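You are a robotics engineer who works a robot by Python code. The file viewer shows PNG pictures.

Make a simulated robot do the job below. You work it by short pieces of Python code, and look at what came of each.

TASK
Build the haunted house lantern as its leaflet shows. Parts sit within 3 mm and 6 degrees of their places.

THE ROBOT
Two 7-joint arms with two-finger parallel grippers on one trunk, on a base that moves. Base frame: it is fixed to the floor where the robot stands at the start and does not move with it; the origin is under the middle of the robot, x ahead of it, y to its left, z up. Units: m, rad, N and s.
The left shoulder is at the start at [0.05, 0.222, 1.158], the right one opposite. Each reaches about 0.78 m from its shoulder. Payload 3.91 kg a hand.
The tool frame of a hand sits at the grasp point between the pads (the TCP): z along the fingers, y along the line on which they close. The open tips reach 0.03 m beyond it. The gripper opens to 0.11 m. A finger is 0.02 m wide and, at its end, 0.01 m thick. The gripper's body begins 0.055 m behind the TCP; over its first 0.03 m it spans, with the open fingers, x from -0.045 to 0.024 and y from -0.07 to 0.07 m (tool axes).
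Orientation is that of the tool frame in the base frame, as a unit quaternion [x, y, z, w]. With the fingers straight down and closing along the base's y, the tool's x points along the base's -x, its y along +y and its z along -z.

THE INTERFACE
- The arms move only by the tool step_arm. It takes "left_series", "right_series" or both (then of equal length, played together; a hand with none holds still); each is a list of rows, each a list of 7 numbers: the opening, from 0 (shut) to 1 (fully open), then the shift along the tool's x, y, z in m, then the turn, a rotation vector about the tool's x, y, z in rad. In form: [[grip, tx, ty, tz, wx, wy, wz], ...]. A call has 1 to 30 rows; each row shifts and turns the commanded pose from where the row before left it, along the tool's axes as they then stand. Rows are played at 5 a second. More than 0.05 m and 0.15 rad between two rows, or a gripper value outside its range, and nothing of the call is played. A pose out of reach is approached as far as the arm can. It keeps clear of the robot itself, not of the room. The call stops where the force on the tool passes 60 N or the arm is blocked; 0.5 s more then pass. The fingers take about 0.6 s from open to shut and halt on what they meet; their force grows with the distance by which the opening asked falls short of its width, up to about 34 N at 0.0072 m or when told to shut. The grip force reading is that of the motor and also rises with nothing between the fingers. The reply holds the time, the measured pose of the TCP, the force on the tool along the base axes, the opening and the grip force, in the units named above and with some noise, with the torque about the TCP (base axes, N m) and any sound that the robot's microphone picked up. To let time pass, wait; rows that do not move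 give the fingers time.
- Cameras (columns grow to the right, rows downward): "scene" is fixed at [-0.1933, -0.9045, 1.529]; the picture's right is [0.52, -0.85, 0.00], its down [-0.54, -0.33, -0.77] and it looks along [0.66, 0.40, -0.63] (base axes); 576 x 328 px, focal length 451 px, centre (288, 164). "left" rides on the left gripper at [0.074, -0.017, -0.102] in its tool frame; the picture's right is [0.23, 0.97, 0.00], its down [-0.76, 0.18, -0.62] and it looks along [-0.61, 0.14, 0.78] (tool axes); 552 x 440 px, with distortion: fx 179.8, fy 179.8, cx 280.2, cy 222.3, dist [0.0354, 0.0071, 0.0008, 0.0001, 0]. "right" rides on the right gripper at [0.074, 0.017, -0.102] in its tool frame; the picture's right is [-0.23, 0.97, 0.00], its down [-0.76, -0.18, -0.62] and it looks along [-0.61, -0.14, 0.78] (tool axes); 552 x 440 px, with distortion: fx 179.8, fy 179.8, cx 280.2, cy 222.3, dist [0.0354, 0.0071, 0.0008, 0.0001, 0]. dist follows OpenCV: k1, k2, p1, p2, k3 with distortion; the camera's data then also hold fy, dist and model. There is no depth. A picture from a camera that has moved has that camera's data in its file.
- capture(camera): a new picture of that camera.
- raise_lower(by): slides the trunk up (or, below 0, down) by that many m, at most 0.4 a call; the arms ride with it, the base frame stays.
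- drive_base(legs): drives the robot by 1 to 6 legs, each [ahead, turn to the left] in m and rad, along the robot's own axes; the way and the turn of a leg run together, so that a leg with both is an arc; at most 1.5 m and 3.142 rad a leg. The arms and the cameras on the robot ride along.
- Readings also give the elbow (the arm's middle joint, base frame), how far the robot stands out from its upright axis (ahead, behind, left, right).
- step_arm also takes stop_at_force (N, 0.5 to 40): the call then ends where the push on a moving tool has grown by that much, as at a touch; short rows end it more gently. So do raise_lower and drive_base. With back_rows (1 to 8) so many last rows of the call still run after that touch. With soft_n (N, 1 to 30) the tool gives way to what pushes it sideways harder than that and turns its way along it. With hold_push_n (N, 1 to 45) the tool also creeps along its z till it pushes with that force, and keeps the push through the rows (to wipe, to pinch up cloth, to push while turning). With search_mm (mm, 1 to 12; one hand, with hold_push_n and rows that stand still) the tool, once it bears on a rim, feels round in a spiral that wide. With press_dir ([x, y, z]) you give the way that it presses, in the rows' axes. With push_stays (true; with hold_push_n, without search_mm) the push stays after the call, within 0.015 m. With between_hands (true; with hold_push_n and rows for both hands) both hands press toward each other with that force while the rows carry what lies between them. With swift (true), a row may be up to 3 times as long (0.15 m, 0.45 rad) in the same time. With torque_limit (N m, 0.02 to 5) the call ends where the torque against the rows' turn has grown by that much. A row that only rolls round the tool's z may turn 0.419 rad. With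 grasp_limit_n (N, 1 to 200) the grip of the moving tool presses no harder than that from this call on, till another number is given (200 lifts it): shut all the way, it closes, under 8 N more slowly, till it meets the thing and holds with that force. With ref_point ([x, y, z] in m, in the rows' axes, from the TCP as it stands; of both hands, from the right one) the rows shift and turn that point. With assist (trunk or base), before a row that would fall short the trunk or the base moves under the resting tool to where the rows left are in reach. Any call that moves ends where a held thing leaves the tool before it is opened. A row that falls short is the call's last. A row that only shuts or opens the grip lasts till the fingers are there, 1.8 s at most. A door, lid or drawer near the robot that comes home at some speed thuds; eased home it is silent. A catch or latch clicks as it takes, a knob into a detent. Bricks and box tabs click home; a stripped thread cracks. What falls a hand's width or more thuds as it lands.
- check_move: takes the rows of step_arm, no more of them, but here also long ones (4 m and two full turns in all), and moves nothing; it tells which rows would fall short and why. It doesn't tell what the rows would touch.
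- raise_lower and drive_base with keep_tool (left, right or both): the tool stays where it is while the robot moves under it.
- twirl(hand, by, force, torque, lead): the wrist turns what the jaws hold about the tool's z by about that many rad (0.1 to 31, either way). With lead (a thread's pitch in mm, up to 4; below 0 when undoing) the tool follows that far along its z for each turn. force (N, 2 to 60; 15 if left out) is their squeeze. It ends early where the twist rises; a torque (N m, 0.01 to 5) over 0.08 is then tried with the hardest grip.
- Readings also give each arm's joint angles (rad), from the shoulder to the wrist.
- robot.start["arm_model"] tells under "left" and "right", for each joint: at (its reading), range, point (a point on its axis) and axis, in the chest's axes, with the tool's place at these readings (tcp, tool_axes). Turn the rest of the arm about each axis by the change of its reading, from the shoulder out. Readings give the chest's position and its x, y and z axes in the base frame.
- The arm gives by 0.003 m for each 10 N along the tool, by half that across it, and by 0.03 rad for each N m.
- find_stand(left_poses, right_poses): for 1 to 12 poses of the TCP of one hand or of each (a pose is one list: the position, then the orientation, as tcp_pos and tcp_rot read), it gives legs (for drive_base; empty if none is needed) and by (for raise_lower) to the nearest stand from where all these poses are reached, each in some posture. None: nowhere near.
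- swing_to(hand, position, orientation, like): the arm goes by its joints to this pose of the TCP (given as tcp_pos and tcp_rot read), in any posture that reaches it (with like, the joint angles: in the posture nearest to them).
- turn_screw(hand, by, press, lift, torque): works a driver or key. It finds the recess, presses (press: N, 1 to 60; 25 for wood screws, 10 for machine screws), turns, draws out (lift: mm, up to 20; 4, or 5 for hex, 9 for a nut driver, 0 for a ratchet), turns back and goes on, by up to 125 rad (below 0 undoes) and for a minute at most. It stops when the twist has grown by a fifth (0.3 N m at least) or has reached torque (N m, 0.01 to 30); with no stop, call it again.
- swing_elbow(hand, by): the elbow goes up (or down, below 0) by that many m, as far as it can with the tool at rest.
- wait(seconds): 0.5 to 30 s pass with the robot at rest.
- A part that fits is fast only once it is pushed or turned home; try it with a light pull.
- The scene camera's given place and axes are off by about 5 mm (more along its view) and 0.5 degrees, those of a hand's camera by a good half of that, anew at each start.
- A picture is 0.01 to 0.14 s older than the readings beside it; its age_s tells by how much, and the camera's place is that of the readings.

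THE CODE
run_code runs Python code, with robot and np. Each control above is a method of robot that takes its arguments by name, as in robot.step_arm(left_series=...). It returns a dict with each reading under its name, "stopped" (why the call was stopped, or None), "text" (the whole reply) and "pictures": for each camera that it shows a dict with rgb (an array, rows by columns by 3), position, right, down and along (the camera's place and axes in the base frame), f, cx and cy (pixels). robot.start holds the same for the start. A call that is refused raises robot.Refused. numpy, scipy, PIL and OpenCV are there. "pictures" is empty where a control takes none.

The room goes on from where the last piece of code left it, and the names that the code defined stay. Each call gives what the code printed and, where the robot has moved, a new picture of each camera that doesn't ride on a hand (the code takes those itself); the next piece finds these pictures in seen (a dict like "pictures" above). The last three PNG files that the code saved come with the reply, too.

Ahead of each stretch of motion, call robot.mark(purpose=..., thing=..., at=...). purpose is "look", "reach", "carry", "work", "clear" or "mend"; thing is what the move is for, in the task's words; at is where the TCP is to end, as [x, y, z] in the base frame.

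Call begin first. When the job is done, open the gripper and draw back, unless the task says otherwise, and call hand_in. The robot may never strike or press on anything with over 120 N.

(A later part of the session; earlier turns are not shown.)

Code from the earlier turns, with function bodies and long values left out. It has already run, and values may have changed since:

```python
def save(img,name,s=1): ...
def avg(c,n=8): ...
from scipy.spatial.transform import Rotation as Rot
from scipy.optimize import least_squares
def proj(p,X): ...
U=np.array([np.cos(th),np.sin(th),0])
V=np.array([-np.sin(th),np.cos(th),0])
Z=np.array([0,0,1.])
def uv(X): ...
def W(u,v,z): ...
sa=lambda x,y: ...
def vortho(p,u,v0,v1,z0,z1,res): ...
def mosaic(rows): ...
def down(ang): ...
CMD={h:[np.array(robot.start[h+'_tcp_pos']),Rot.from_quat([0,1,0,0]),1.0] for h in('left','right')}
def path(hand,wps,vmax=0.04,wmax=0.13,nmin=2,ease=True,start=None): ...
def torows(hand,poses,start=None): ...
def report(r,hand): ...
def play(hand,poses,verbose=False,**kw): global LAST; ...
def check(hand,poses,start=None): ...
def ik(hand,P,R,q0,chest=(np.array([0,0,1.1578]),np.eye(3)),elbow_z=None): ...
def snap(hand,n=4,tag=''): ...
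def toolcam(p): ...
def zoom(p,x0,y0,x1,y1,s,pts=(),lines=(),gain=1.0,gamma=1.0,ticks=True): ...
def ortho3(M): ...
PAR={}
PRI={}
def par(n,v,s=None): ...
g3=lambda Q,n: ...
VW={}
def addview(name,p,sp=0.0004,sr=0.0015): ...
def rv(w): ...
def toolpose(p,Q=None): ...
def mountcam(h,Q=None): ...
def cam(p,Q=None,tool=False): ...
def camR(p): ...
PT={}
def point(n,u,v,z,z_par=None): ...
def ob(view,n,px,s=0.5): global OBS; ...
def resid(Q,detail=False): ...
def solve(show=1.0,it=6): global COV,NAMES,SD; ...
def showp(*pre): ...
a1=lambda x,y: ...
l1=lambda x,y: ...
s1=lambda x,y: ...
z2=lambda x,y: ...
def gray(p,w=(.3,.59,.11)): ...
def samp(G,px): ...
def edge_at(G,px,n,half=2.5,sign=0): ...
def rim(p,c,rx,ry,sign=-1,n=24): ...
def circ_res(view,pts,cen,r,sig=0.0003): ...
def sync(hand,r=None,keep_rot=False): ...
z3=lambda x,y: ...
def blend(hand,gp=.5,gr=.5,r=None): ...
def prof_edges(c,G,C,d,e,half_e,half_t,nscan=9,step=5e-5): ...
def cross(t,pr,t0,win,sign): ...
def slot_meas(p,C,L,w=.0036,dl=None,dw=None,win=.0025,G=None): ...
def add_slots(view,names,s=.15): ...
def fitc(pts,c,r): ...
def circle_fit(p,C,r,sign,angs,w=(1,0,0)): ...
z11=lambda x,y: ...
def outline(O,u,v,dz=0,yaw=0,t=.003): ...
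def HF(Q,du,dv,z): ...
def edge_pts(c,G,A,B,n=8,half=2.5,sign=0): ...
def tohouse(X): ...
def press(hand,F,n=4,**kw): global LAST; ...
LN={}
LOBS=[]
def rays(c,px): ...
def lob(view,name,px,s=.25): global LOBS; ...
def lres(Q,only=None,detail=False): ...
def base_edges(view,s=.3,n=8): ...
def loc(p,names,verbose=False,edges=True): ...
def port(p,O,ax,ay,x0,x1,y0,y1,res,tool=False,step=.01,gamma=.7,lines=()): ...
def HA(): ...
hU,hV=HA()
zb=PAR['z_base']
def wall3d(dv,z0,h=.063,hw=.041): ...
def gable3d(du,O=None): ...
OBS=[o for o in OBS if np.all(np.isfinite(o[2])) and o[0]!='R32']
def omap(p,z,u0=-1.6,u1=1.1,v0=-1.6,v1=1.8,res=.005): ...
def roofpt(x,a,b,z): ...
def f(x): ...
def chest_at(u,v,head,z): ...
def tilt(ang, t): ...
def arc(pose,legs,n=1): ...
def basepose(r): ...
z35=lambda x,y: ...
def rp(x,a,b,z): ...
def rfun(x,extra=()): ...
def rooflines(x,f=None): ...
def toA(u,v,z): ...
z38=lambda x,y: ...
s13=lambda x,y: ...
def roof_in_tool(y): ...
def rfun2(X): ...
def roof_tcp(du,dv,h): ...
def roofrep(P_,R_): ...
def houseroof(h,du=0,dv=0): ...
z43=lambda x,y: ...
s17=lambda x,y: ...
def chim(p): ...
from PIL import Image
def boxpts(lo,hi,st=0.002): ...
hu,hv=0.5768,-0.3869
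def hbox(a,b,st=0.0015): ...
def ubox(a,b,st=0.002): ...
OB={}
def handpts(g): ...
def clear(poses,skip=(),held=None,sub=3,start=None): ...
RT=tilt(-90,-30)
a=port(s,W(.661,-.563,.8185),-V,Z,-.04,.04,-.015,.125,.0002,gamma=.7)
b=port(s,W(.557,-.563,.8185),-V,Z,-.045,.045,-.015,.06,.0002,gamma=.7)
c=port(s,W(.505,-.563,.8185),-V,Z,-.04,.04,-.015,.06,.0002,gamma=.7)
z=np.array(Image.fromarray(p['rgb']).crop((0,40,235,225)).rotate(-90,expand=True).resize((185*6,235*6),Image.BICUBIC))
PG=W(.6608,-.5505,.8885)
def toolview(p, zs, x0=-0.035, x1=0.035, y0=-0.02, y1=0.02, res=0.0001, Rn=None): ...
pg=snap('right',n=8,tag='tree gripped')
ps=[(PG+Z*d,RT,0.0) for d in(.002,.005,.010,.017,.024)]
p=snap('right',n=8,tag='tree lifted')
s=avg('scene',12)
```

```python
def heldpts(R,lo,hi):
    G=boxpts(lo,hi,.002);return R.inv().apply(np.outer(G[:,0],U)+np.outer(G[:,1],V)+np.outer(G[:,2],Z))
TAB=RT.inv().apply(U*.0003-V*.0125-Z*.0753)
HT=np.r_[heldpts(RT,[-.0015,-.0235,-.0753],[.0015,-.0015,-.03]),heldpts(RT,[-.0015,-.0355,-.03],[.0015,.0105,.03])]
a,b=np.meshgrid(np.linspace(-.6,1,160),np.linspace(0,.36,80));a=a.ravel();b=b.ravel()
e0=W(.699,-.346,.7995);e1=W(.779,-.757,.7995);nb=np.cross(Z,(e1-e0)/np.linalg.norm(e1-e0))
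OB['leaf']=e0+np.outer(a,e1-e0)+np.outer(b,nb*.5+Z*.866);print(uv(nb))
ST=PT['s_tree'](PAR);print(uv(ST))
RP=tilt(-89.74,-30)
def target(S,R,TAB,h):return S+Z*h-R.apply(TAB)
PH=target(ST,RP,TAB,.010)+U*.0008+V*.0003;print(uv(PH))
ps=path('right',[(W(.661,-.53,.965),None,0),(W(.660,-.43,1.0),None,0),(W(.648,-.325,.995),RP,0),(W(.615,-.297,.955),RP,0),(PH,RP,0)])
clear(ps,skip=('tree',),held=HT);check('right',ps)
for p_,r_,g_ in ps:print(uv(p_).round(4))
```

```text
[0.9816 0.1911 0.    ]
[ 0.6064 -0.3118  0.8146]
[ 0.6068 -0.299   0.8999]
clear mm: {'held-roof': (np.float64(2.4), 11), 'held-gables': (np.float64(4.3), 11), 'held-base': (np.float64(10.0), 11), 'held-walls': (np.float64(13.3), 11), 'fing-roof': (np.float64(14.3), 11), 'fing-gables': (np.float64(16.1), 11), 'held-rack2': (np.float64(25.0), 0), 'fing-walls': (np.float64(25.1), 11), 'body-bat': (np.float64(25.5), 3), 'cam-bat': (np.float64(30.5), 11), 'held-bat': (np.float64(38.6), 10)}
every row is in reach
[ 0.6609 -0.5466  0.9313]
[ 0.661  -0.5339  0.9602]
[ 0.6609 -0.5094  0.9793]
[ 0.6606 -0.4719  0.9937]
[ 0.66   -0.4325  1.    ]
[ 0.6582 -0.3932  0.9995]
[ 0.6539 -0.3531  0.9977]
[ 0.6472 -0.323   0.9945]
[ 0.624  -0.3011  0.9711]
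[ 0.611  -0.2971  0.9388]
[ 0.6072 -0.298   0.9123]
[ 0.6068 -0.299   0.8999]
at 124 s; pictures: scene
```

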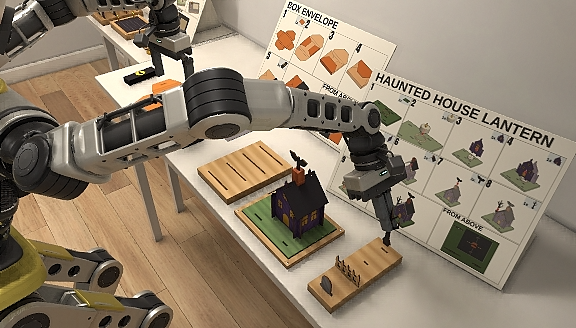

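```python
PH=target(ST,RP,TAB,.008)+U*.0010+V*.0005
ps=path('right',[(W(.661,-.53,.965),None,0),(W(.660,-.43,1.0),None,0),(W(.648,-.322,.995),RP,0),(W(.615,-.295,.955),RP,0),(PH,RP,0)])
ps+= [ps[-1]]
r=play('right',ps)
p=snap('right',n=10,tag='tree over slot');addview('R57',p,.001,.003)
save(p['rgb'],'a.png',2)
```

```text
right t 126.7 uvz [ 0.6074 -0.2978  0.8953] err mm [ 0.4  1.  -2.6] rot err deg [ 0.13 -0.31  0.15] F [ 0.1 -0.8  0.5] T [ 0.02 -0.01 -0.04] w 0.0026 gf 34.4 stopped None
["right joints allow a turn about the tool's z of: [0.349, -5.411]"]
at 127 s; pictures: scene, a.png
```

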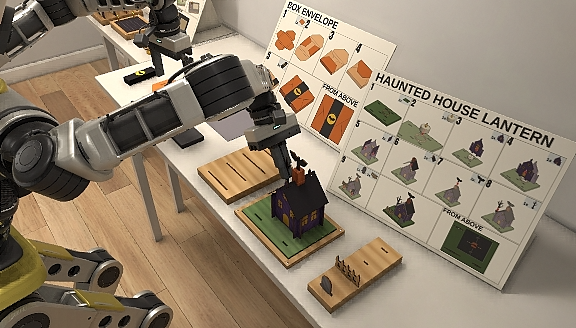

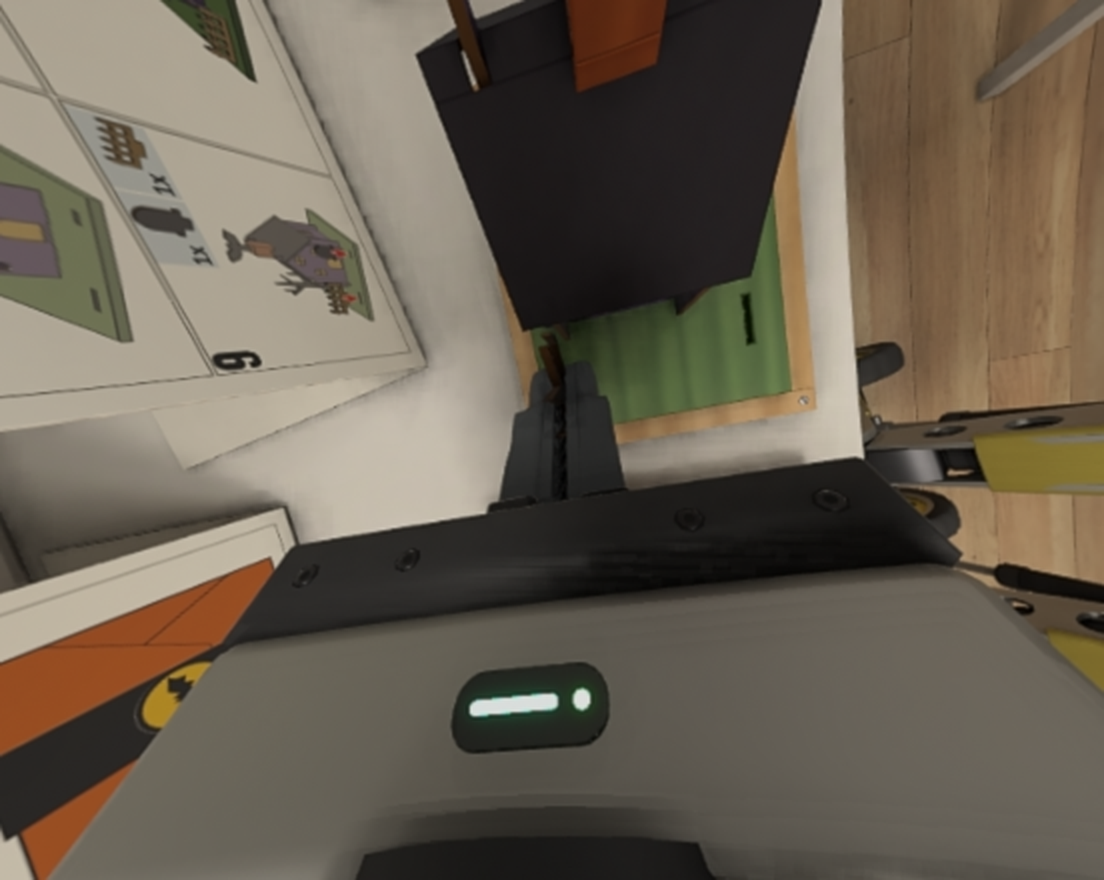

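```python
P_,R_=loc(p,['s_fence'],verbose=True)
tabw=P_+R_@TAB;print('tab - slot',uv(tabw-ST)*1e3,' rot err',np.degrees(uv((Rot.from_matrix(R_)*RP.inv()).as_rotvec())))
def rect(c,a,b):return [c+x*a*hU+y*b*hV for x,y in((-1,-1),(1,-1),(1,1),(-1,1),(-1,-1))]
def hxy(X):return [( (x-W(hu,hv,zb))@hU,(x-W(hu,hv,zb))@hV) for x in X]
save(port(p,W(hu,hv,zb),hU,hV,-.10,.065,.02,.115,.00015,gamma=.7,lines=[hxy(rect(ST,.00185,.0075)),hxy(rect(PT['s_fence'](PAR),.00185,.0125))]),'a.png')
```

```text
s_fence [-0.0821  0.0822  0.    ] w 3.62 l 24.98
R57 {'far': 0, 'near': 4, 'left': 6, 'right': 0} rms 0.48 max 0.82 sigma dev mm [-0.97 -0.21  1.51] deg [-0.06  0.12 -0.05]
tab - slot [0.7158 1.3766 6.8649]  rot err [ 0.0728 -0.1967  0.0973]
at 127 s; pictures: a.png
```

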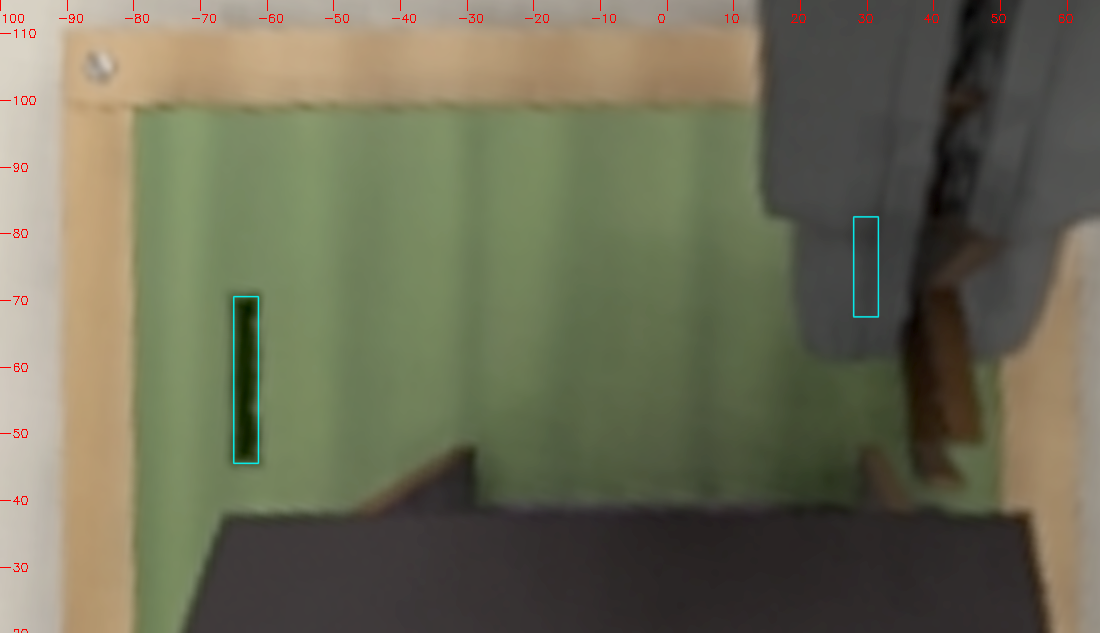

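```python
def edge_at(view,name,dvs=None,dus=None,s=.25):
    p=VW[view];c=cam(p);im=p['rgb'].astype(float);G=100*(im[...,0]-im[...,1])/(im[...,0]+im[...,1]+1);cen=HF(PAR,-.015,.015,PAR['z_base'])
    A,B=LN[name](PAR);d=(B-A)/np.linalg.norm(B-A);o=np.cross(d,Z);o*=np.sign(o@(A-cen));pts=[];O=W(hu,hv,zb)
    for x in (dvs if dvs is not None else dus):
        ax=hV if dvs is not None else hU
        C=A+d*((x-(A-O)@ax)/(d@ax))
        tt,pr=prof_edges(c,G,C,o,d,.0015,.005,7,1e-4);e=cross(tt,pr,0,.0017,1);print(name,x,round(e*1e3,2),pr.min().round(1),pr.max().round(1))
        pts.append(proj(c,C+o*e)[0])
    lob(view,name,pts,s)
def refit(p):
    n=p['name'];keys=[n+'.'+k+a for k in'tr' for a in'xyz']
    os_=[o for o in OBS if o[0]==n and not o[1].startswith('T:')];X=[PT[o[1]](PAR) for o in os_]
    def f(x):
        Q=dict(PAR);Q.update(zip(keys,x));e=(proj(cam(p,Q),X)-np.array([o[2] for o in os_]))/np.array([o[3] for o in os_])[:,None] if os_ else np.zeros(0)
        return np.r_[e.ravel(),lres(Q,n),x/np.array([PRI[k][1] for k in keys])]
    s=least_squares(f,np.array([PAR[k] for k in keys]),x_scale=1e-3,loss='soft_l1',f_scale=2);PAR.update(zip(keys,s.x))
    print(n,'rms %.2f max %.2f sigma'%(np.sqrt(np.mean(s.fun[:-6]**2)),np.abs(s.fun[:-6]).max()),'dev mm',(uv(s.x[:3])*1e3).round(2),'deg',np.degrees(uv(s.x[3:])).round(2))
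    return toolpose(p)
print([tohouse(x) for x in LN['far'](PAR)],[tohouse(x) for x in LN['near'](PAR)],[tohouse(x) for x in LN['left'](PAR)])
edge_at('R57','far',dvs=[.0415,.044,.056,.059])
P_,R_=refit(p);tabw=P_+R_@TAB;print('tab - slot',uv(tabw-ST)*1e3,' rot err',np.degrees(uv((Rot.from_matrix(R_)*RP.inv()).as_rotvec())))
save(port(p,W(hu,hv,zb),hU,hV,.015,.065,.03,.075,.00005,gamma=.6,step=.005,lines=[hxy(LN['far'](PAR)),[(.0286,.03),(.0286,.07)],[(.0316,.03),(.0316,.07)]]),'a.png')
```

```text
[array([ 49.735, 100.   ,   0.   ]), array([ 49.735, -70.   ,   0.   ])] [array([-79.519, -70.   ,   0.   ]), array([-79.519, 100.   ,   0.   ])] [array([-80.   ,  98.899,   0.   ]), array([50.   , 98.899,  0.   ])]
far 0.0415 -0.12 -7.6 12.3
far 0.044 -0.14 -7.7 12.8
far 0.056 0.15 -3.9 23.0
far 0.059 -0.12 -4.2 20.0
R57 rms 0.46 max 0.83 sigma dev mm [-0.94 -0.2   1.59] deg [-0.06  0.12 -0.05]
tab - slot [0.7531 1.3799 6.9507]  rot err [ 0.0692 -0.1973  0.1007]
at 127 s; pictures: a.png
```

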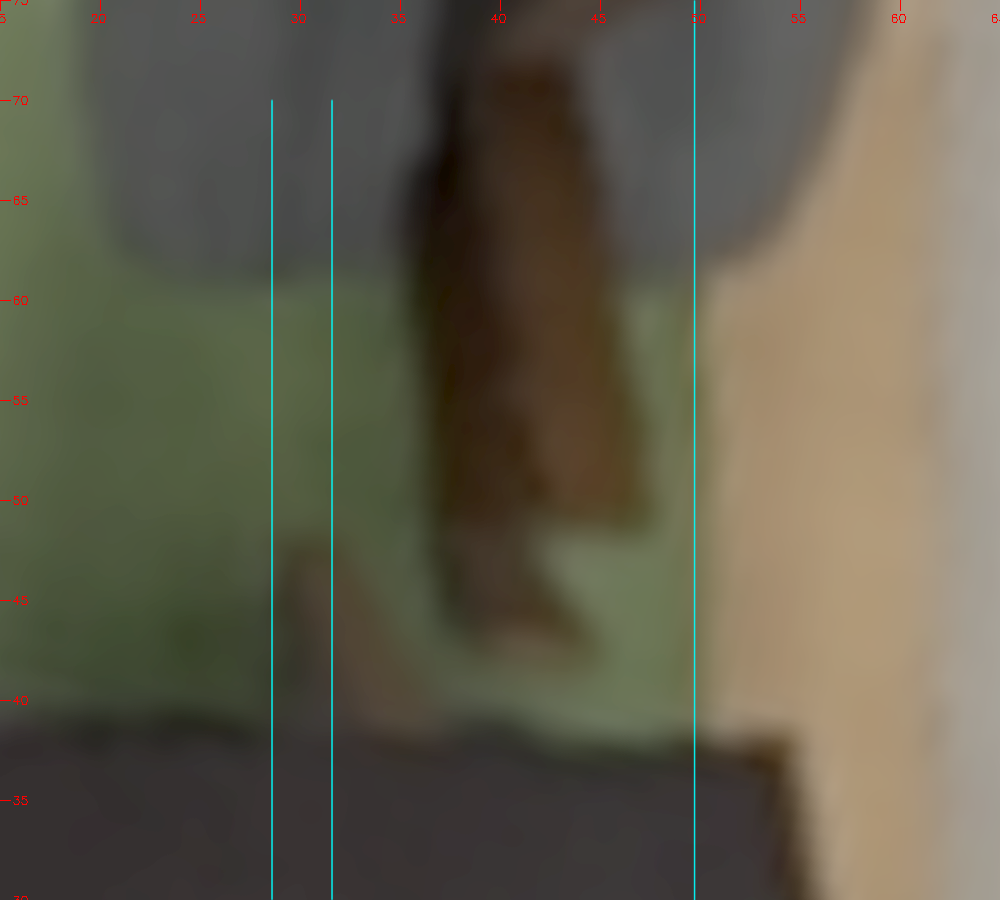

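```python
P1=CMD['right'][0]-U*.00075-V*.0013
ps=[(P1-Z*d,RP,0.0) for d in(.0015,.003,.0045,.006,.008,.010,.012,.014,.016,.0175,.019)]
r=play('right',ps,stop_at_force=5)
p=snap('right',n=10,tag='tree down');addview('R58',p,.001,.003)
P_,R_=loc(p,['s_fence']);edge_at('R58','far',dvs=[.056,.059]);P_,R_=refit(p)
tabw=P_+R_@TAB;print('tab - slot',uv(tabw-ST)*1e3,' rot err',np.degrees(uv((Rot.from_matrix(R_)*RP.inv()).as_rotvec())))
save(port(p,W(hu,hv,zb),hU,hV,-.10,.065,.02,.115,.00015,gamma=.7,lines=[hxy(rect(ST,.00185,.0075))]),'a.png')
```

```text
right t 129.6 uvz [ 0.6063 -0.2986  0.8835] err mm [0.1 1.5 4.6] rot err deg [ 0.13 -0.31  0.15] F [-0.   0.1  1. ] T [ 0.   -0.01 -0.05] w 0.0026 gf 34.1 stopped stopped in row 11 (right hand): the force on the tool changed by as much as was asked; the commanded pose now lies on the row's line, as far along as the tool got
["right joints allow a turn about the tool's z of: [0.349, -5.411]", "stopped in row 11 (right hand): the force on the tool changed by as much as was asked; the commanded pose now lies on the row's line, as far along as the tool got"]
R58 {'far': 0, 'near': 3, 'left': 6, 'right': 0} rms 0.34 max 0.84 sigma dev mm [-0.24 -0.56 -0.02] deg [-0.05  0.01 -0.08]
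far 0.056 0.61 -9.8 12.7
far 0.059 0.58 -9.0 12.9
R58 rms 0.42 max 0.89 sigma dev mm [-0.6  -0.52 -0.77] deg [-0.03  0.01 -0.05]
tab - slot [ 0.1308  0.349  -7.2198]  rot err [ 0.1024 -0.3041  0.1038]
at 130 s; pictures: scene, a.png
```

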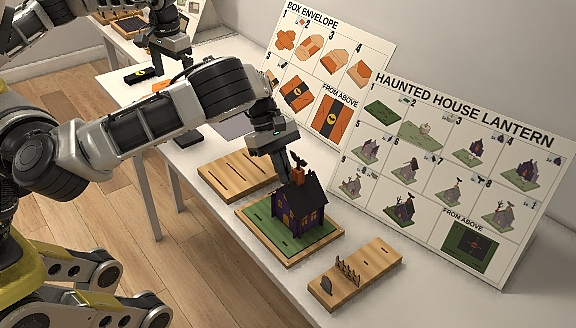

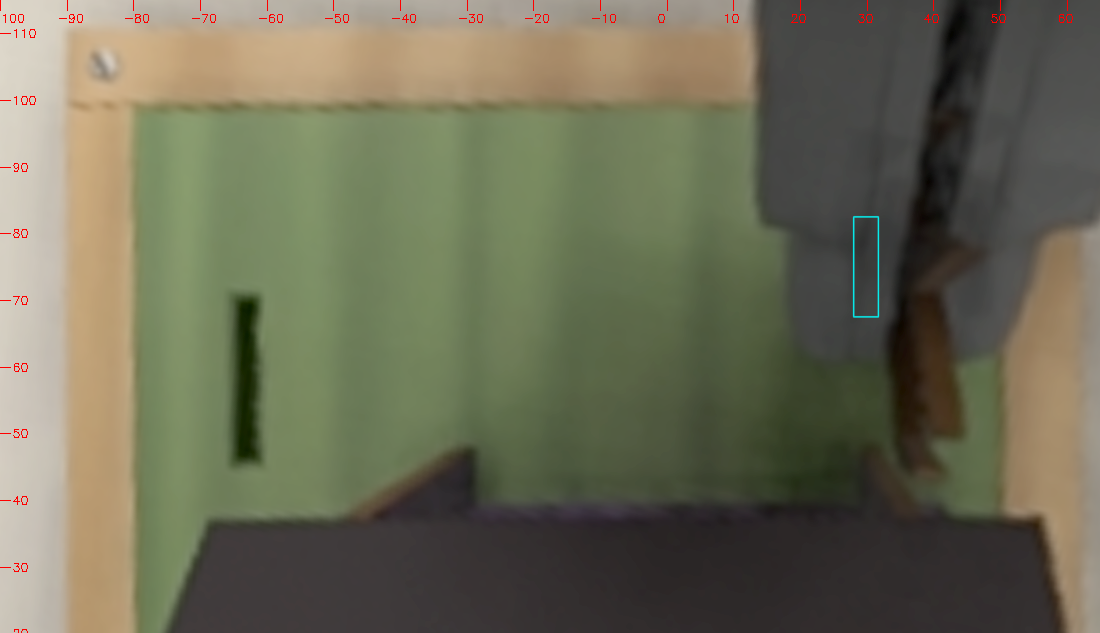

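```python
CMD['right'][0]=W(*uv(CMD['right'][0])[:2],.8835+.0012)
robot.mark(purpose='work',thing='tree',at=list(map(float,W(.6063,-.2986,.8825))))
r=press('right',8,n=4,press_dir=list(map(float,RP.inv().apply(-Z))))
print(r['right_mean force'])
p=snap('right',n=10,tag='tree pressed');addview('R59',p,.001,.003)
P_,R_=loc(p,['s_fence']);edge_at('R59','far',dvs=[.056,.059]);P_,R_=refit(p)
tabw=P_+R_@TAB;print('tab - slot',uv(tabw-ST)*1e3,' rot err',np.degrees(uv((Rot.from_matrix(R_)*RP.inv()).as_rotvec())))
save(mosaic([[zoom(VW['R56'],255,155,305,215,10,gamma=.6),zoom(p,255,155,305,215,10,gamma=.6)]]),'a.png')
```

```text
right t 130.6 uvz [ 0.6063 -0.2982  0.8834] err mm [ 0.   1.9 -1.3] rot err deg [-0.12 -0.28  0.14] F [-0.5 -1.   9.9] T [-0.08  0.07 -0.01] w 0.0026 gf 33.6 stopped None
["right joints allow a turn about the tool's z of: [0.349, -5.411]"]
[-1.22, -0.37, 6.88]
R59 {'far': 0, 'near': 3, 'left': 6, 'right': 0} rms 0.35 max 0.95 sigma dev mm [-0.11 -0.5  -0.17] deg [-0.04 -0.01 -0.08]
far 0.056 0.53 -9.6 12.7
far 0.059 0.65 -9.2 12.7
R59 rms 0.43 max 0.99 sigma dev mm [-0.47 -0.46 -0.92] deg [-0.02  0.   -0.05]
tab - slot [ 0.2103  0.4043 -7.416 ]  rot err [-0.1414 -0.2816  0.0974]
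at 131 s; pictures: scene, a.png
```

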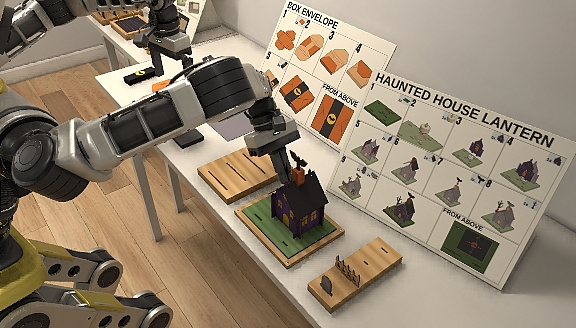

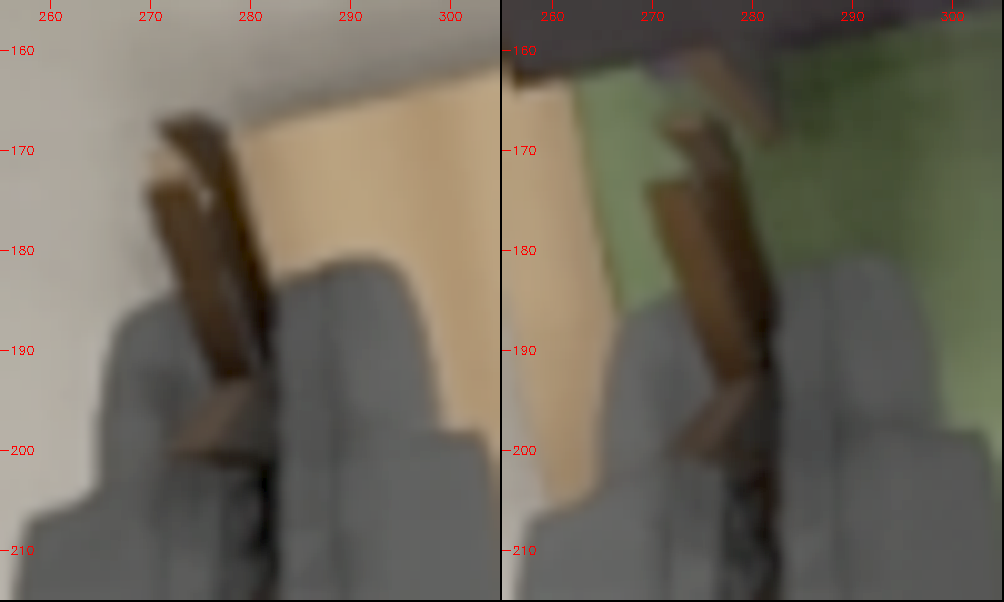

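```python
OB['tree']=np.r_[hbox([28.5,64,0],[31.5,86,40]),hbox([28.5,52,40],[31.5,98,98])]
RS=tilt(-90,30)
c0=uv(CMD['right'][0])
st=(W(c0[0],c0[1],.8845),RP,.14)
PGS=W(.5050,-.5775,.8612)
way=[(W(c0[0],c0[1]+.014,.925),RP,.14),(W(c0[0]-.006,c0[1]+.016,.975),tilt(-90,-27),.15),(W(.548,-.36,1.02),tilt(-90,-8),.17),(W(.513,-.49,.99),tilt(-90,17),.18),(W(.505,-.572,.925),RS,.18),(W(.505,-.5775,.895),RS,.18)]
ps=path('right',way,start=st)
clear(ps,start=st)
sv=list(CMD['right']);CMD['right']=list(st);check('right',ps+[(PGS,RS,.12)]);CMD['right']=sv
for p_,r_,g_ in ps:print(uv(p_).round(4),uv(r_.apply([0,0,1])).round(2))
```

```text
clear mm: {'fing-bat': (np.float64(1.2), 5), 'fing-tree': (np.float64(4.7), 2), 'fing-tomb': (np.float64(9.8), 13), 'fing-roof': (np.float64(17.3), 0), 'fing-gables': (np.float64(18.5), 0), 'cam-bat': (np.float64(23.4), 0), 'fing-walls': (np.float64(26.5), 0), 'body-tree': (np.float64(30.9), 0), 'fing-chim': (np.float64(31.4), 6), 'fing-fence': (np.float64(32.2), 13)}
every row is in reach
[ 0.6063 -0.2926  0.9005] [ 0.   -0.5  -0.87]
[ 0.6061 -0.2856  0.9318] [ 0.   -0.49 -0.87]
[ 0.6012 -0.2841  0.9711] [ 0.   -0.46 -0.89]
[ 0.5875 -0.2964  0.9954] [ 0.   -0.36 -0.93]
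[ 0.5639 -0.3302  1.014 ] [ 0.   -0.24 -0.97]
[ 0.5458 -0.3653  1.0199] [-0.   -0.12 -0.99]
[ 0.5335 -0.4004  1.0158] [-0.  0. -1.]
[ 0.5231 -0.4382  1.0071] [-0.    0.12 -0.99]
[ 0.5153 -0.4748  0.9956] [-0.    0.24 -0.97]
[ 0.5106 -0.5091  0.9815] [-0.    0.34 -0.94]
[ 0.507  -0.5445  0.9592] [-0.    0.41 -0.91]
[ 0.5051 -0.5695  0.931 ] [ 0.    0.49 -0.87]
[ 0.505  -0.5763  0.9071] [ 0.    0.5  -0.87]
[ 0.505  -0.5775  0.895 ] [ 0.    0.5  -0.87]
at 131 s; pictures: scene
```

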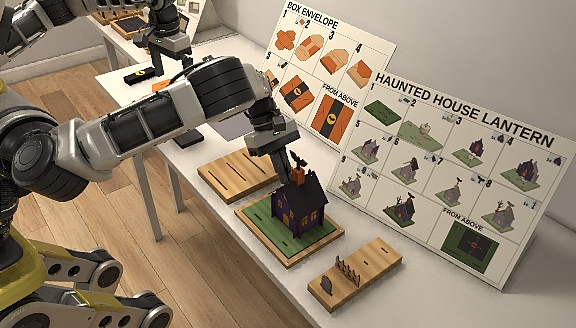

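```python
way=[(W(c0[0],c0[1]+.014,.925),RP,.14),(W(c0[0]-.008,c0[1]+.018,.97),tilt(-90,-28),.14),(W(.555,-.295,1.005),tilt(-90,-19),.15),(W(.516,-.37,1.012),tilt(-90,-4),.16),(W(.506,-.49,.99),tilt(-90,17),.18),(W(.505,-.572,.928),RS,.18),(W(.505,-.5775,.898),RS,.18)]
ps=path('right',way,start=st)
clear(ps,start=st)
sv=list(CMD['right']);CMD['right']=list(st);check('right',ps+[(PGS,RS,.12)]);CMD['right']=sv
for p_,r_,g_ in ps:print(uv(p_).round(4),uv(r_.apply([0,0,1])).round(2))
```

```text
clear mm: {'fing-tree': (np.float64(3.8), 2), 'fing-tomb': (np.float64(11.6), 14), 'fing-roof': (np.float64(17.2), 0), 'fing-gables': (np.float64(18.3), 0), 'cam-bat': (np.float64(23.2), 0), 'fing-walls': (np.float64(26.3), 0), 'fing-bat': (np.float64(28.2), 6), 'body-tree': (np.float64(30.6), 0), 'fing-fence': (np.float64(33.3), 14), 'fing-chim': (np.float64(38.0), 6)}
every row is in reach
[ 0.6063 -0.2933  0.8999] [ 0.   -0.5  -0.87]
[ 0.6061 -0.2855  0.9296] [ 0.   -0.5  -0.87]
[ 0.5995 -0.2822  0.9663] [ 0.   -0.47 -0.88]
[ 0.5757 -0.287   0.9941] [ 0.   -0.39 -0.92]
[ 0.5483 -0.3004  1.0067] [ 0.   -0.29 -0.96]
[ 0.5281 -0.332   1.0106] [ 0.   -0.18 -0.98]
[ 0.516  -0.3697  1.012 ] [ 0.   -0.07 -1.  ]
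[ 0.5114 -0.4054  1.0095] [ 0.    0.04 -1.  ]
[ 0.5082 -0.4426  1.0028] [-0.    0.15 -0.99]
[ 0.5063 -0.4783  0.9936] [ 0.    0.26 -0.97]
[ 0.5056 -0.5122  0.981 ] [-0.    0.34 -0.94]
[ 0.5052 -0.5466  0.9597] [-0.    0.42 -0.91]
[ 0.505  -0.5701  0.9327] [-0.    0.49 -0.87]
[ 0.505  -0.5764  0.9097] [ 0.    0.5  -0.87]
[ 0.505  -0.5775  0.898 ] [ 0.    0.5  -0.87]
at 131 s; pictures: scene
```

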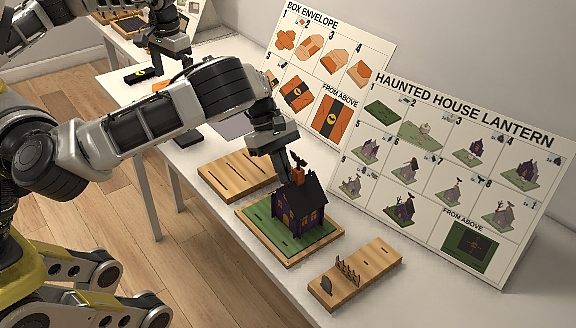

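```python
CMD['right'][0]=W(c0[0],c0[1],.8847-.0032)
robot.mark(purpose='clear',thing='tree',at=list(map(float,W(c0[0],c0[1]+.016,.955))))
r=play('right',[(W(c0[0],c0[1],.8838),RP,0.0),(W(c0[0],c0[1],.8845),RP,.15),(W(c0[0],c0[1],.8845),RP,.15)])
p=snap('right',n=10,tag='tree released');addview('R60',p,.001,.003)
P_,R_=loc(p,['s_fence'])
save(mosaic([[port(p,W(hu,hv,zb),hU,hV,.005,.06,.035,.115,.0001,gamma=.6,step=.005,lines=[hxy(rect(ST,.00185,.0075))]),port(VW['R54'],W(.6608,-.562,.8185)-hU*.0301-hV*.075,hU,hV,.005,.06,.035,.115,.0001,gamma=.6,step=.005)]]),'a.png')
```

```text
right t 131.4 uvz [ 0.606  -0.2984  0.8805] err mm [-0.2  1.7 -4. ] rot err deg [-0.05 -0.19  0.12] F [0.1 0.5 0.6] T [ 0.01 -0.02  0.01] w 0.0163 gf 0.0 stopped None
["right joints allow a turn about the tool's z of: [0.349, -5.411]"]
R60 {'far': 1, 'near': 3, 'left': 6, 'right': 0} rms 0.46 max 0.89 sigma dev mm [-0.66 -1.26  0.62] deg [-0.07  0.06 -0.09]
at 131 s; pictures: scene, a.png
```

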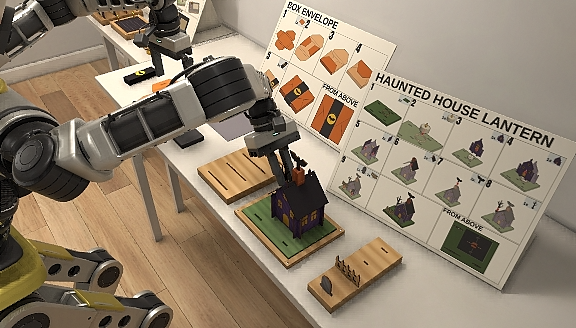

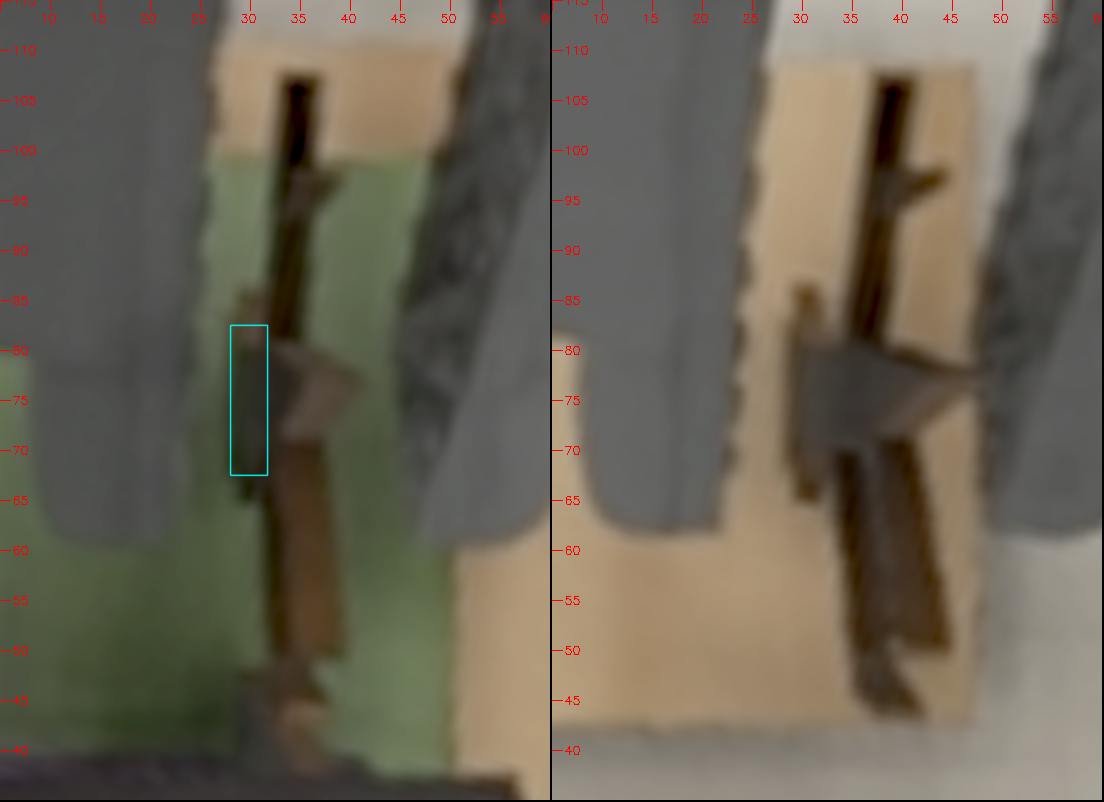

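```python
pl=avg('left',10);pl['hand']='left'
save(pl['rgb'],'a.png',2)
p2=snap('right',n=16,tag='tree released');addview('R61',p2,.001,.003);loc(p2,['s_fence']);edge_at('R61','far',dvs=[.056,.06,.07,.08,.09]);P_,R_=refit(p2)
print('TCP in house',tohouse(P_),'tab axis',tohouse(P_+R_@TAB),'cam',tohouse(cam(p2)['position']))
rk=W(.6608,-.562,.8185)
rows=[]
for h in(.0,.045,.07,.097):
    rows.append([port(p2,W(hu,hv,zb+h),hU,hV,.02,.04,.045,.105,.0001,gamma=.6,step=.005,lines=[[(.0286,.04),(.0286,.11)],[(.0316,.04),(.0316,.11)]]),
                 port(VW['R54'],rk-hU*.0301-hV*.075+Z*h,hU,hV,.02,.04,.045,.105,.0001,gamma=.6,step=.005,lines=[[(.0286,.04),(.0286,.11)],[(.0316,.04),(.0316,.11)]])])
save(mosaic([[r_[0] for r_ in rows],[r_[1] for r_ in rows]]),'b.png')
```

```text
R61 {'far': 1, 'near': 3, 'left': 6, 'right': 0} rms 0.44 max 0.81 sigma dev mm [-0.69 -1.24  0.59] deg [-0.06  0.06 -0.07]
far 0.056 0.01 -10.6 12.8
far 0.06 0.12 -10.1 9.2
far 0.07 -3.91 -5.9 0.0
far 0.08 -0.25 -5.2 2.0
far 0.09 -2.31 -7.0 2.1
R61 rms 3.65 max 12.69 sigma dev mm [-0.34 -1.39  1.29] deg [-0.05  0.05 -0.17]
TCP in house [29.2798 87.0365 67.163 ] tab axis [29.7516 74.3917 -8.1119] cam [ 13.4831  75.1712 192.2919]
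at 131 s; pictures: a.png, b.png
```

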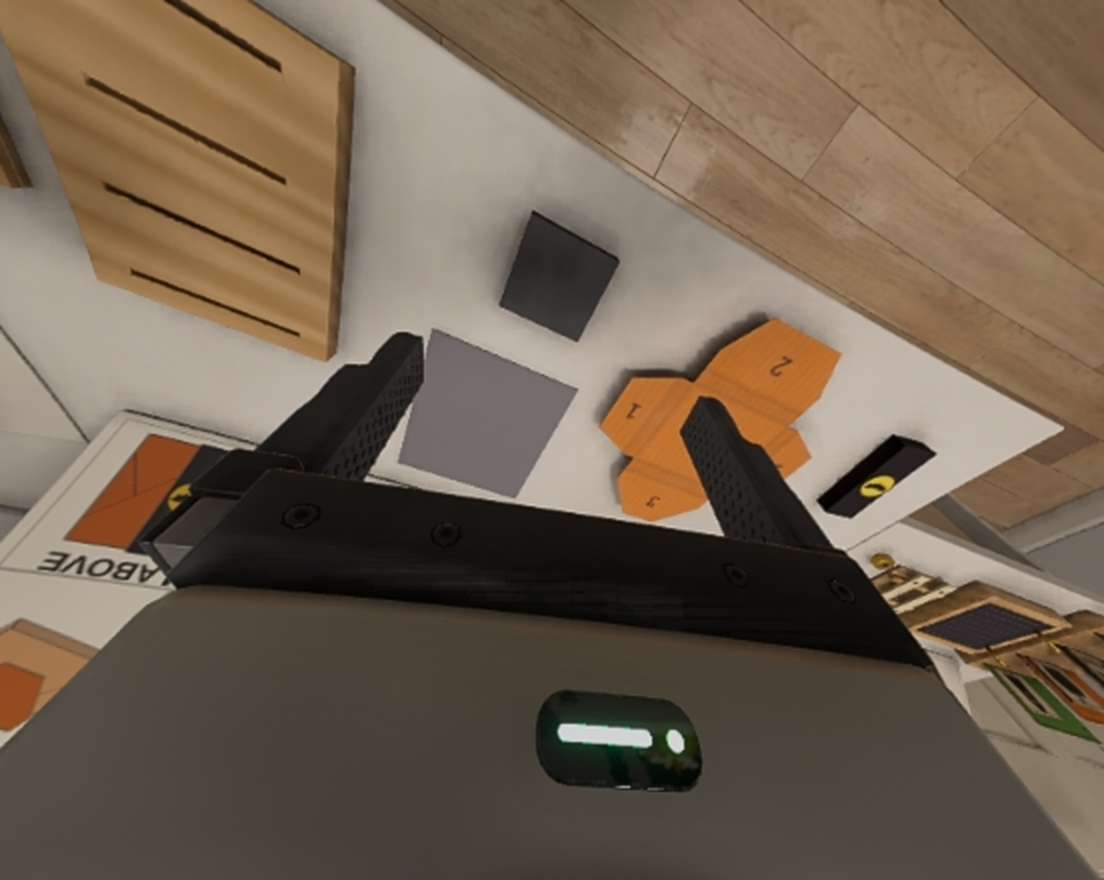

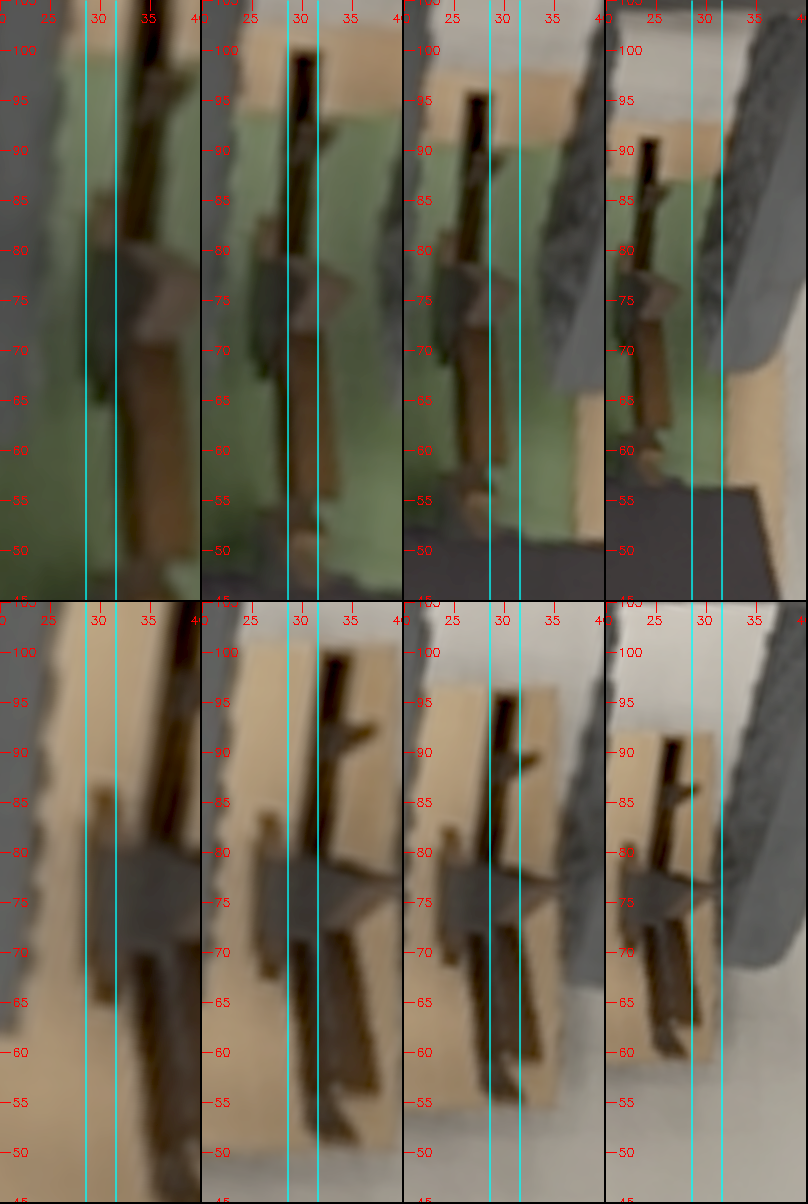

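```python
LOBS[:]=[o for o in LOBS if o[0]!='R61']
robot.mark(purpose='mend',thing='tree',at=list(map(float,W(.6068,-.2984,.8805))))
P2=CMD['right'][0]+U*.0008+V*.0002
RP2=Rot.from_rotvec(V*np.radians(.15))*RP
r=play('right',[(P2,RP2,.08),(P2,RP2,0.0),(P2,RP2,0.0)])
print(r['right_mean force'] if 'right_mean force' in r else r['right_ft_force'])
p=snap('right',n=10,tag='tree regripped');addview('R62',p,.001,.003);loc(p,['s_fence']);edge_at('R62','far',dvs=[.056,.059]);P_,R_=refit(p)
print('TCP in house',tohouse(P_),'tab axis',tohouse(P_+R_@TAB),' rot err',np.degrees(uv((Rot.from_matrix(R_)*RP.inv()).as_rotvec())))
save(mosaic([[zoom(VW['R56'],255,155,305,215,10,gamma=.6),zoom(p,255,155,305,215,10,gamma=.6)]]),'a.png')
```

```text
right t 132.1 uvz [ 0.6067 -0.299   0.8804] err mm [-0.3  0.8 -4.1] rot err deg [0.21 0.05 0.11] F [-0.7  0.2 -0.5] T [-0.05  0.01 -0.01] w 0.0026 gf 33.8 stopped None
["right joints allow a turn about the tool's z of: [0.349, -5.411]"]
[-0.33, -0.01, -0.08]
R62 {'far': 0, 'near': 3, 'left': 6, 'right': 0} rms 0.49 max 1.09 sigma dev mm [-0.42  0.14  1.14] deg [-0.03  0.05 -0.03]
far 0.056 0.08 -9.5 13.0
far 0.059 -0.02 -9.4 12.9
R62 rms 0.46 max 1.09 sigma dev mm [-0.44  0.14  1.1 ] deg [-0.03  0.05 -0.02]
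TCP in house [29.8914 87.872  66.8725] tab axis [29.8861 75.611  -8.4674]  rot err [0.1805 0.2469 0.0878]
at 132 s; pictures: scene, a.png
```

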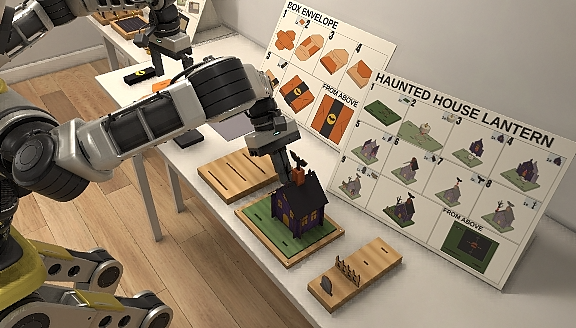

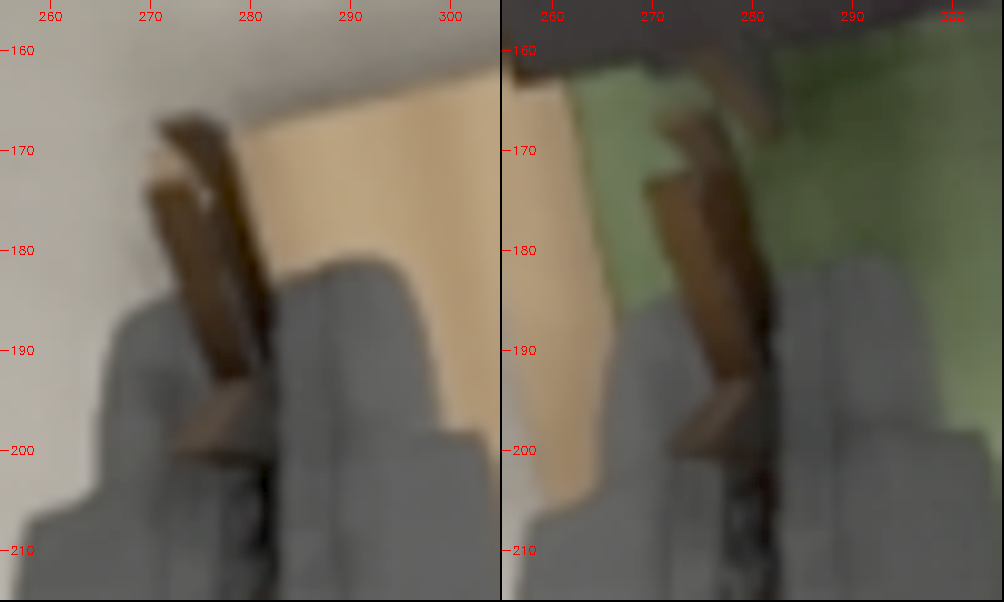

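```python
robot.mark(purpose='clear',thing='tree',at=list(map(float,W(c0[0],c0[1]+.016,.955))))
r=play('right',[(P2,RP2,.038),(P2,RP2,.038),(P2,RP2,.038),(P2,RP2,.15),(P2,RP2,.15)])
p2=snap('right',n=12,tag='tree released 2');addview('R63',p2,.001,.003);P_,R_=loc(p2,['s_fence'])
print('TCP in house',tohouse(P_))
rows=[port(p2,W(hu,hv,zb+h),hU,hV,.02,.04,.045,.105,.0001,gamma=.6,step=.005,lines=[[(.0286,.04),(.0286,.11)],[(.0316,.04),(.0316,.11)]]) for h in(0,.045,.07,.097)]
save(mosaic([rows]),'a.png')
```

```text
right t 133.5 uvz [ 0.6061 -0.2988  0.88  ] err mm [-1.   1.1 -4.5] rot err deg [0.21 0.05 0.11] F [-0.1 -0.1  0.9] T [ 0.04 -0.03  0.01] w 0.0159 gf 0.0 stopped None
["right joints allow a turn about the tool's z of: [0.349, -5.411]"]
R63 {'far': 0, 'near': 3, 'left': 5, 'right': 0} rms 0.42 max 0.78 sigma dev mm [ 0.23 -0.17  0.7 ] deg [-0.03  0.02 -0.03]
TCP in house [29.9115 87.845  66.0683]
at 134 s; pictures: scene, a.png
```

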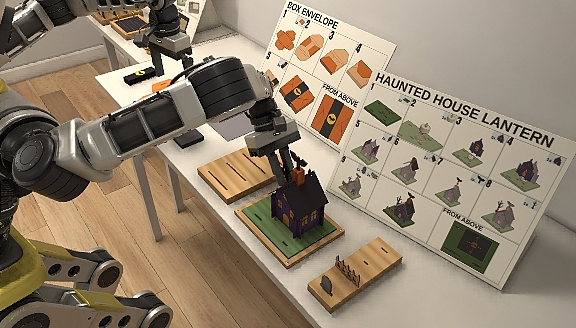

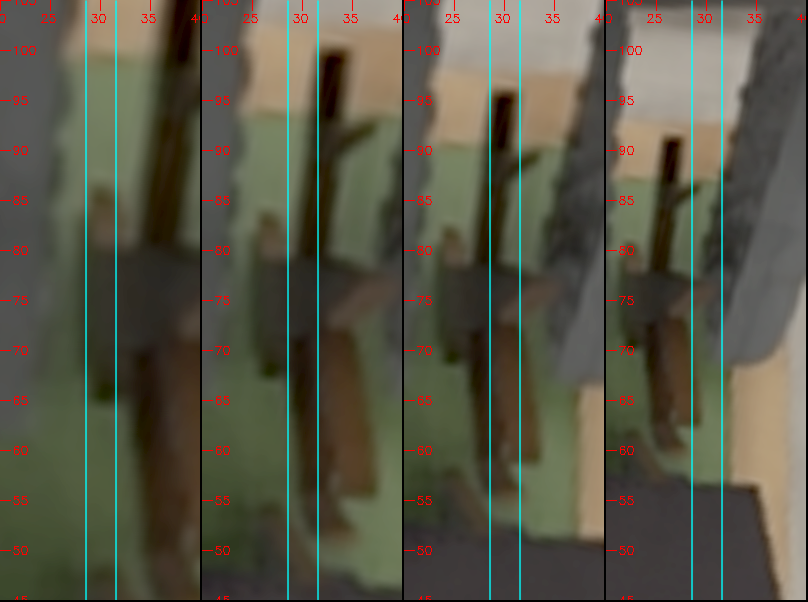

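```python
CMD['right'][0]=CMD['right'][0]-Z*.003
c1=uv(CMD['right'][0])
way=[(W(c1[0],c1[1]+.012,.92),RP2,.15),(W(c1[0],c1[1]+.018,.958),tilt(-90,-29),.15),(W(.58,-.286,.995),tilt(-90,-23),.15),(W(.545,-.305,1.008),tilt(-90,-16),.15),(W(.516,-.37,1.012),tilt(-90,-4),.16),(W(.506,-.49,.99),tilt(-90,17),.18),(W(.505,-.572,.928),RS,.18),(W(.505,-.5775,.90),RS,.18)]
ps=path('right',way);clear(ps)
for p_,r_,g_ in ps[:5]:print(uv(p_).round(4))
robot.mark(purpose='reach',thing='tombstone',at=list(map(float,PGS)))
r=play('right',ps)
p=snap('right',n=10,tag='over tombstone');addview('R64',p)
save(p['rgb'],'a.png',2)
```

```text
clear mm: {'fing-tree': (np.float64(6.0), 0), 'fing-tomb': (np.float64(13.1), 14), 'fing-roof': (np.float64(17.9), 0), 'fing-gables': (np.float64(18.2), 0), 'cam-bat': (np.float64(21.2), 0), 'fing-walls': (np.float64(26.1), 0), 'fing-bat': (np.float64(27.7), 6), 'body-tree': (np.float64(28.0), 0), 'fing-fence': (np.float64(34.1), 14), 'fing-chim': (np.float64(38.2), 6)}
[ 0.6071 -0.2942  0.8972]
[ 0.6071 -0.2863  0.9277]
[ 0.6062 -0.282   0.9637]
[ 0.582  -0.2856  0.9936]
[ 0.5502 -0.3005  1.0068]
right t 136.9 uvz [ 0.5035 -0.5755  0.8984] err mm [-1.5  2.  -1.6] rot err deg [0.18 0.04 0.08] F [ 1.2  0.  -0.3] T [ 0.02 -0.   -0.02] w 0.0202 gf 0.1 stopped None
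["right joints allow a turn about the tool's z of: [1.745, -4.189]"]
at 137 s; pictures: scene, a.png
```

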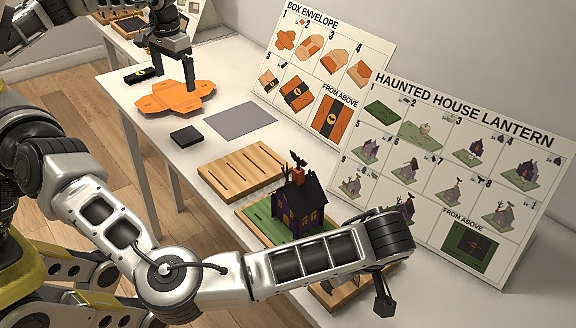

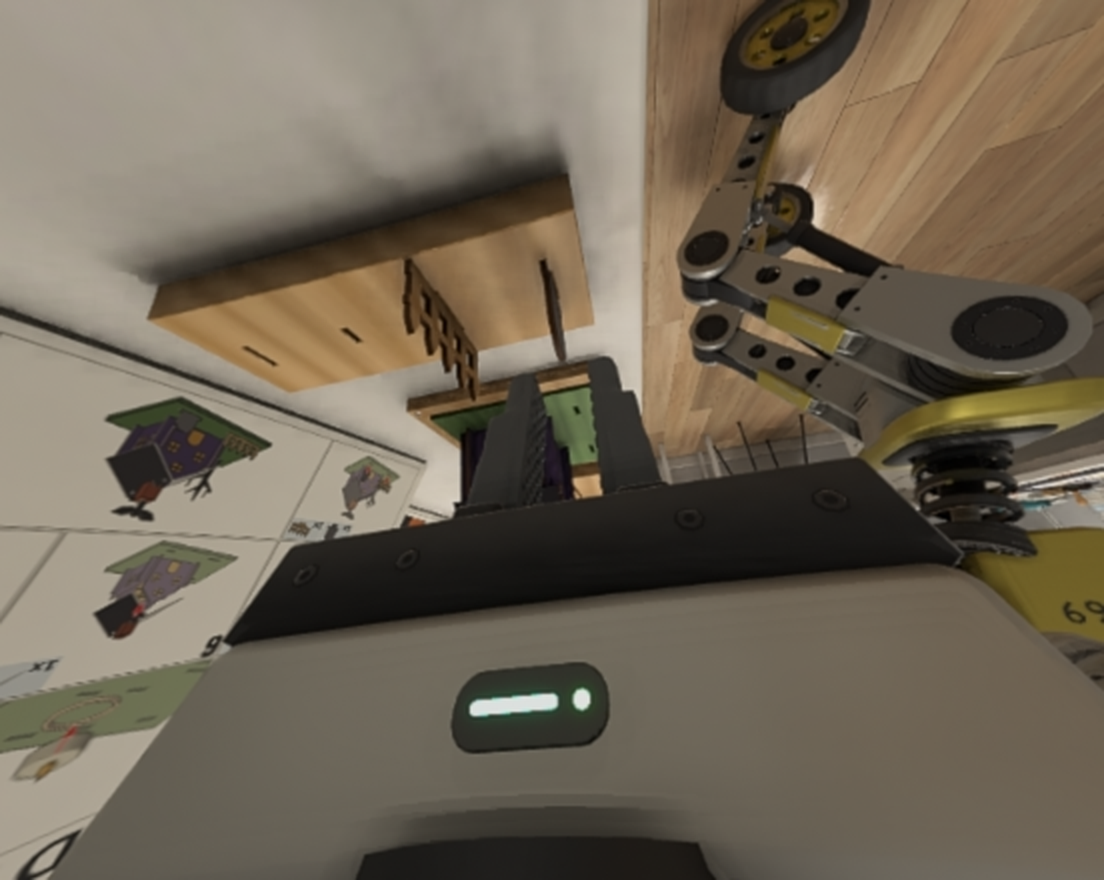

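```python
print('elbow',uv(np.array(r['right_elbow'])),r['right_joint angles'],r['chest position'])
P_,R_=toolpose(p);print(uv(P_),uv(cam(p)['position']))
a=port(p,W(0,0,.8185),U,V,.48,.58,-.61,-.51,.00015,gamma=.7,step=.005)
b=zoom(p,260,120,300,190,10,gamma=.6,lines=[proj(cam(p),[W(u_,-.563+dv,.8185+h) for dv,h in((-.016,0),(-.016,.007),(-.0125,.007),(-.0125,.028),(-.009,.037),(0,.0405),(.009,.037),(.0125,.028),(.0125,.007),(.016,.007),(.016,0))]) for u_ in(.5035,)])
save(mosaic([[a,b]]),'a.png')
```

```text
elbow [ 0.2474 -0.5416  1.03  ] [-0.471, 1.401, 0.707, 1.066, -1.307, 1.876, 1.286] [0.0673, -0.0764, 1.0713]
[ 0.5035 -0.5755  0.8984] [ 0.4882 -0.6902  0.9501]
at 137 s; pictures: a.png
```

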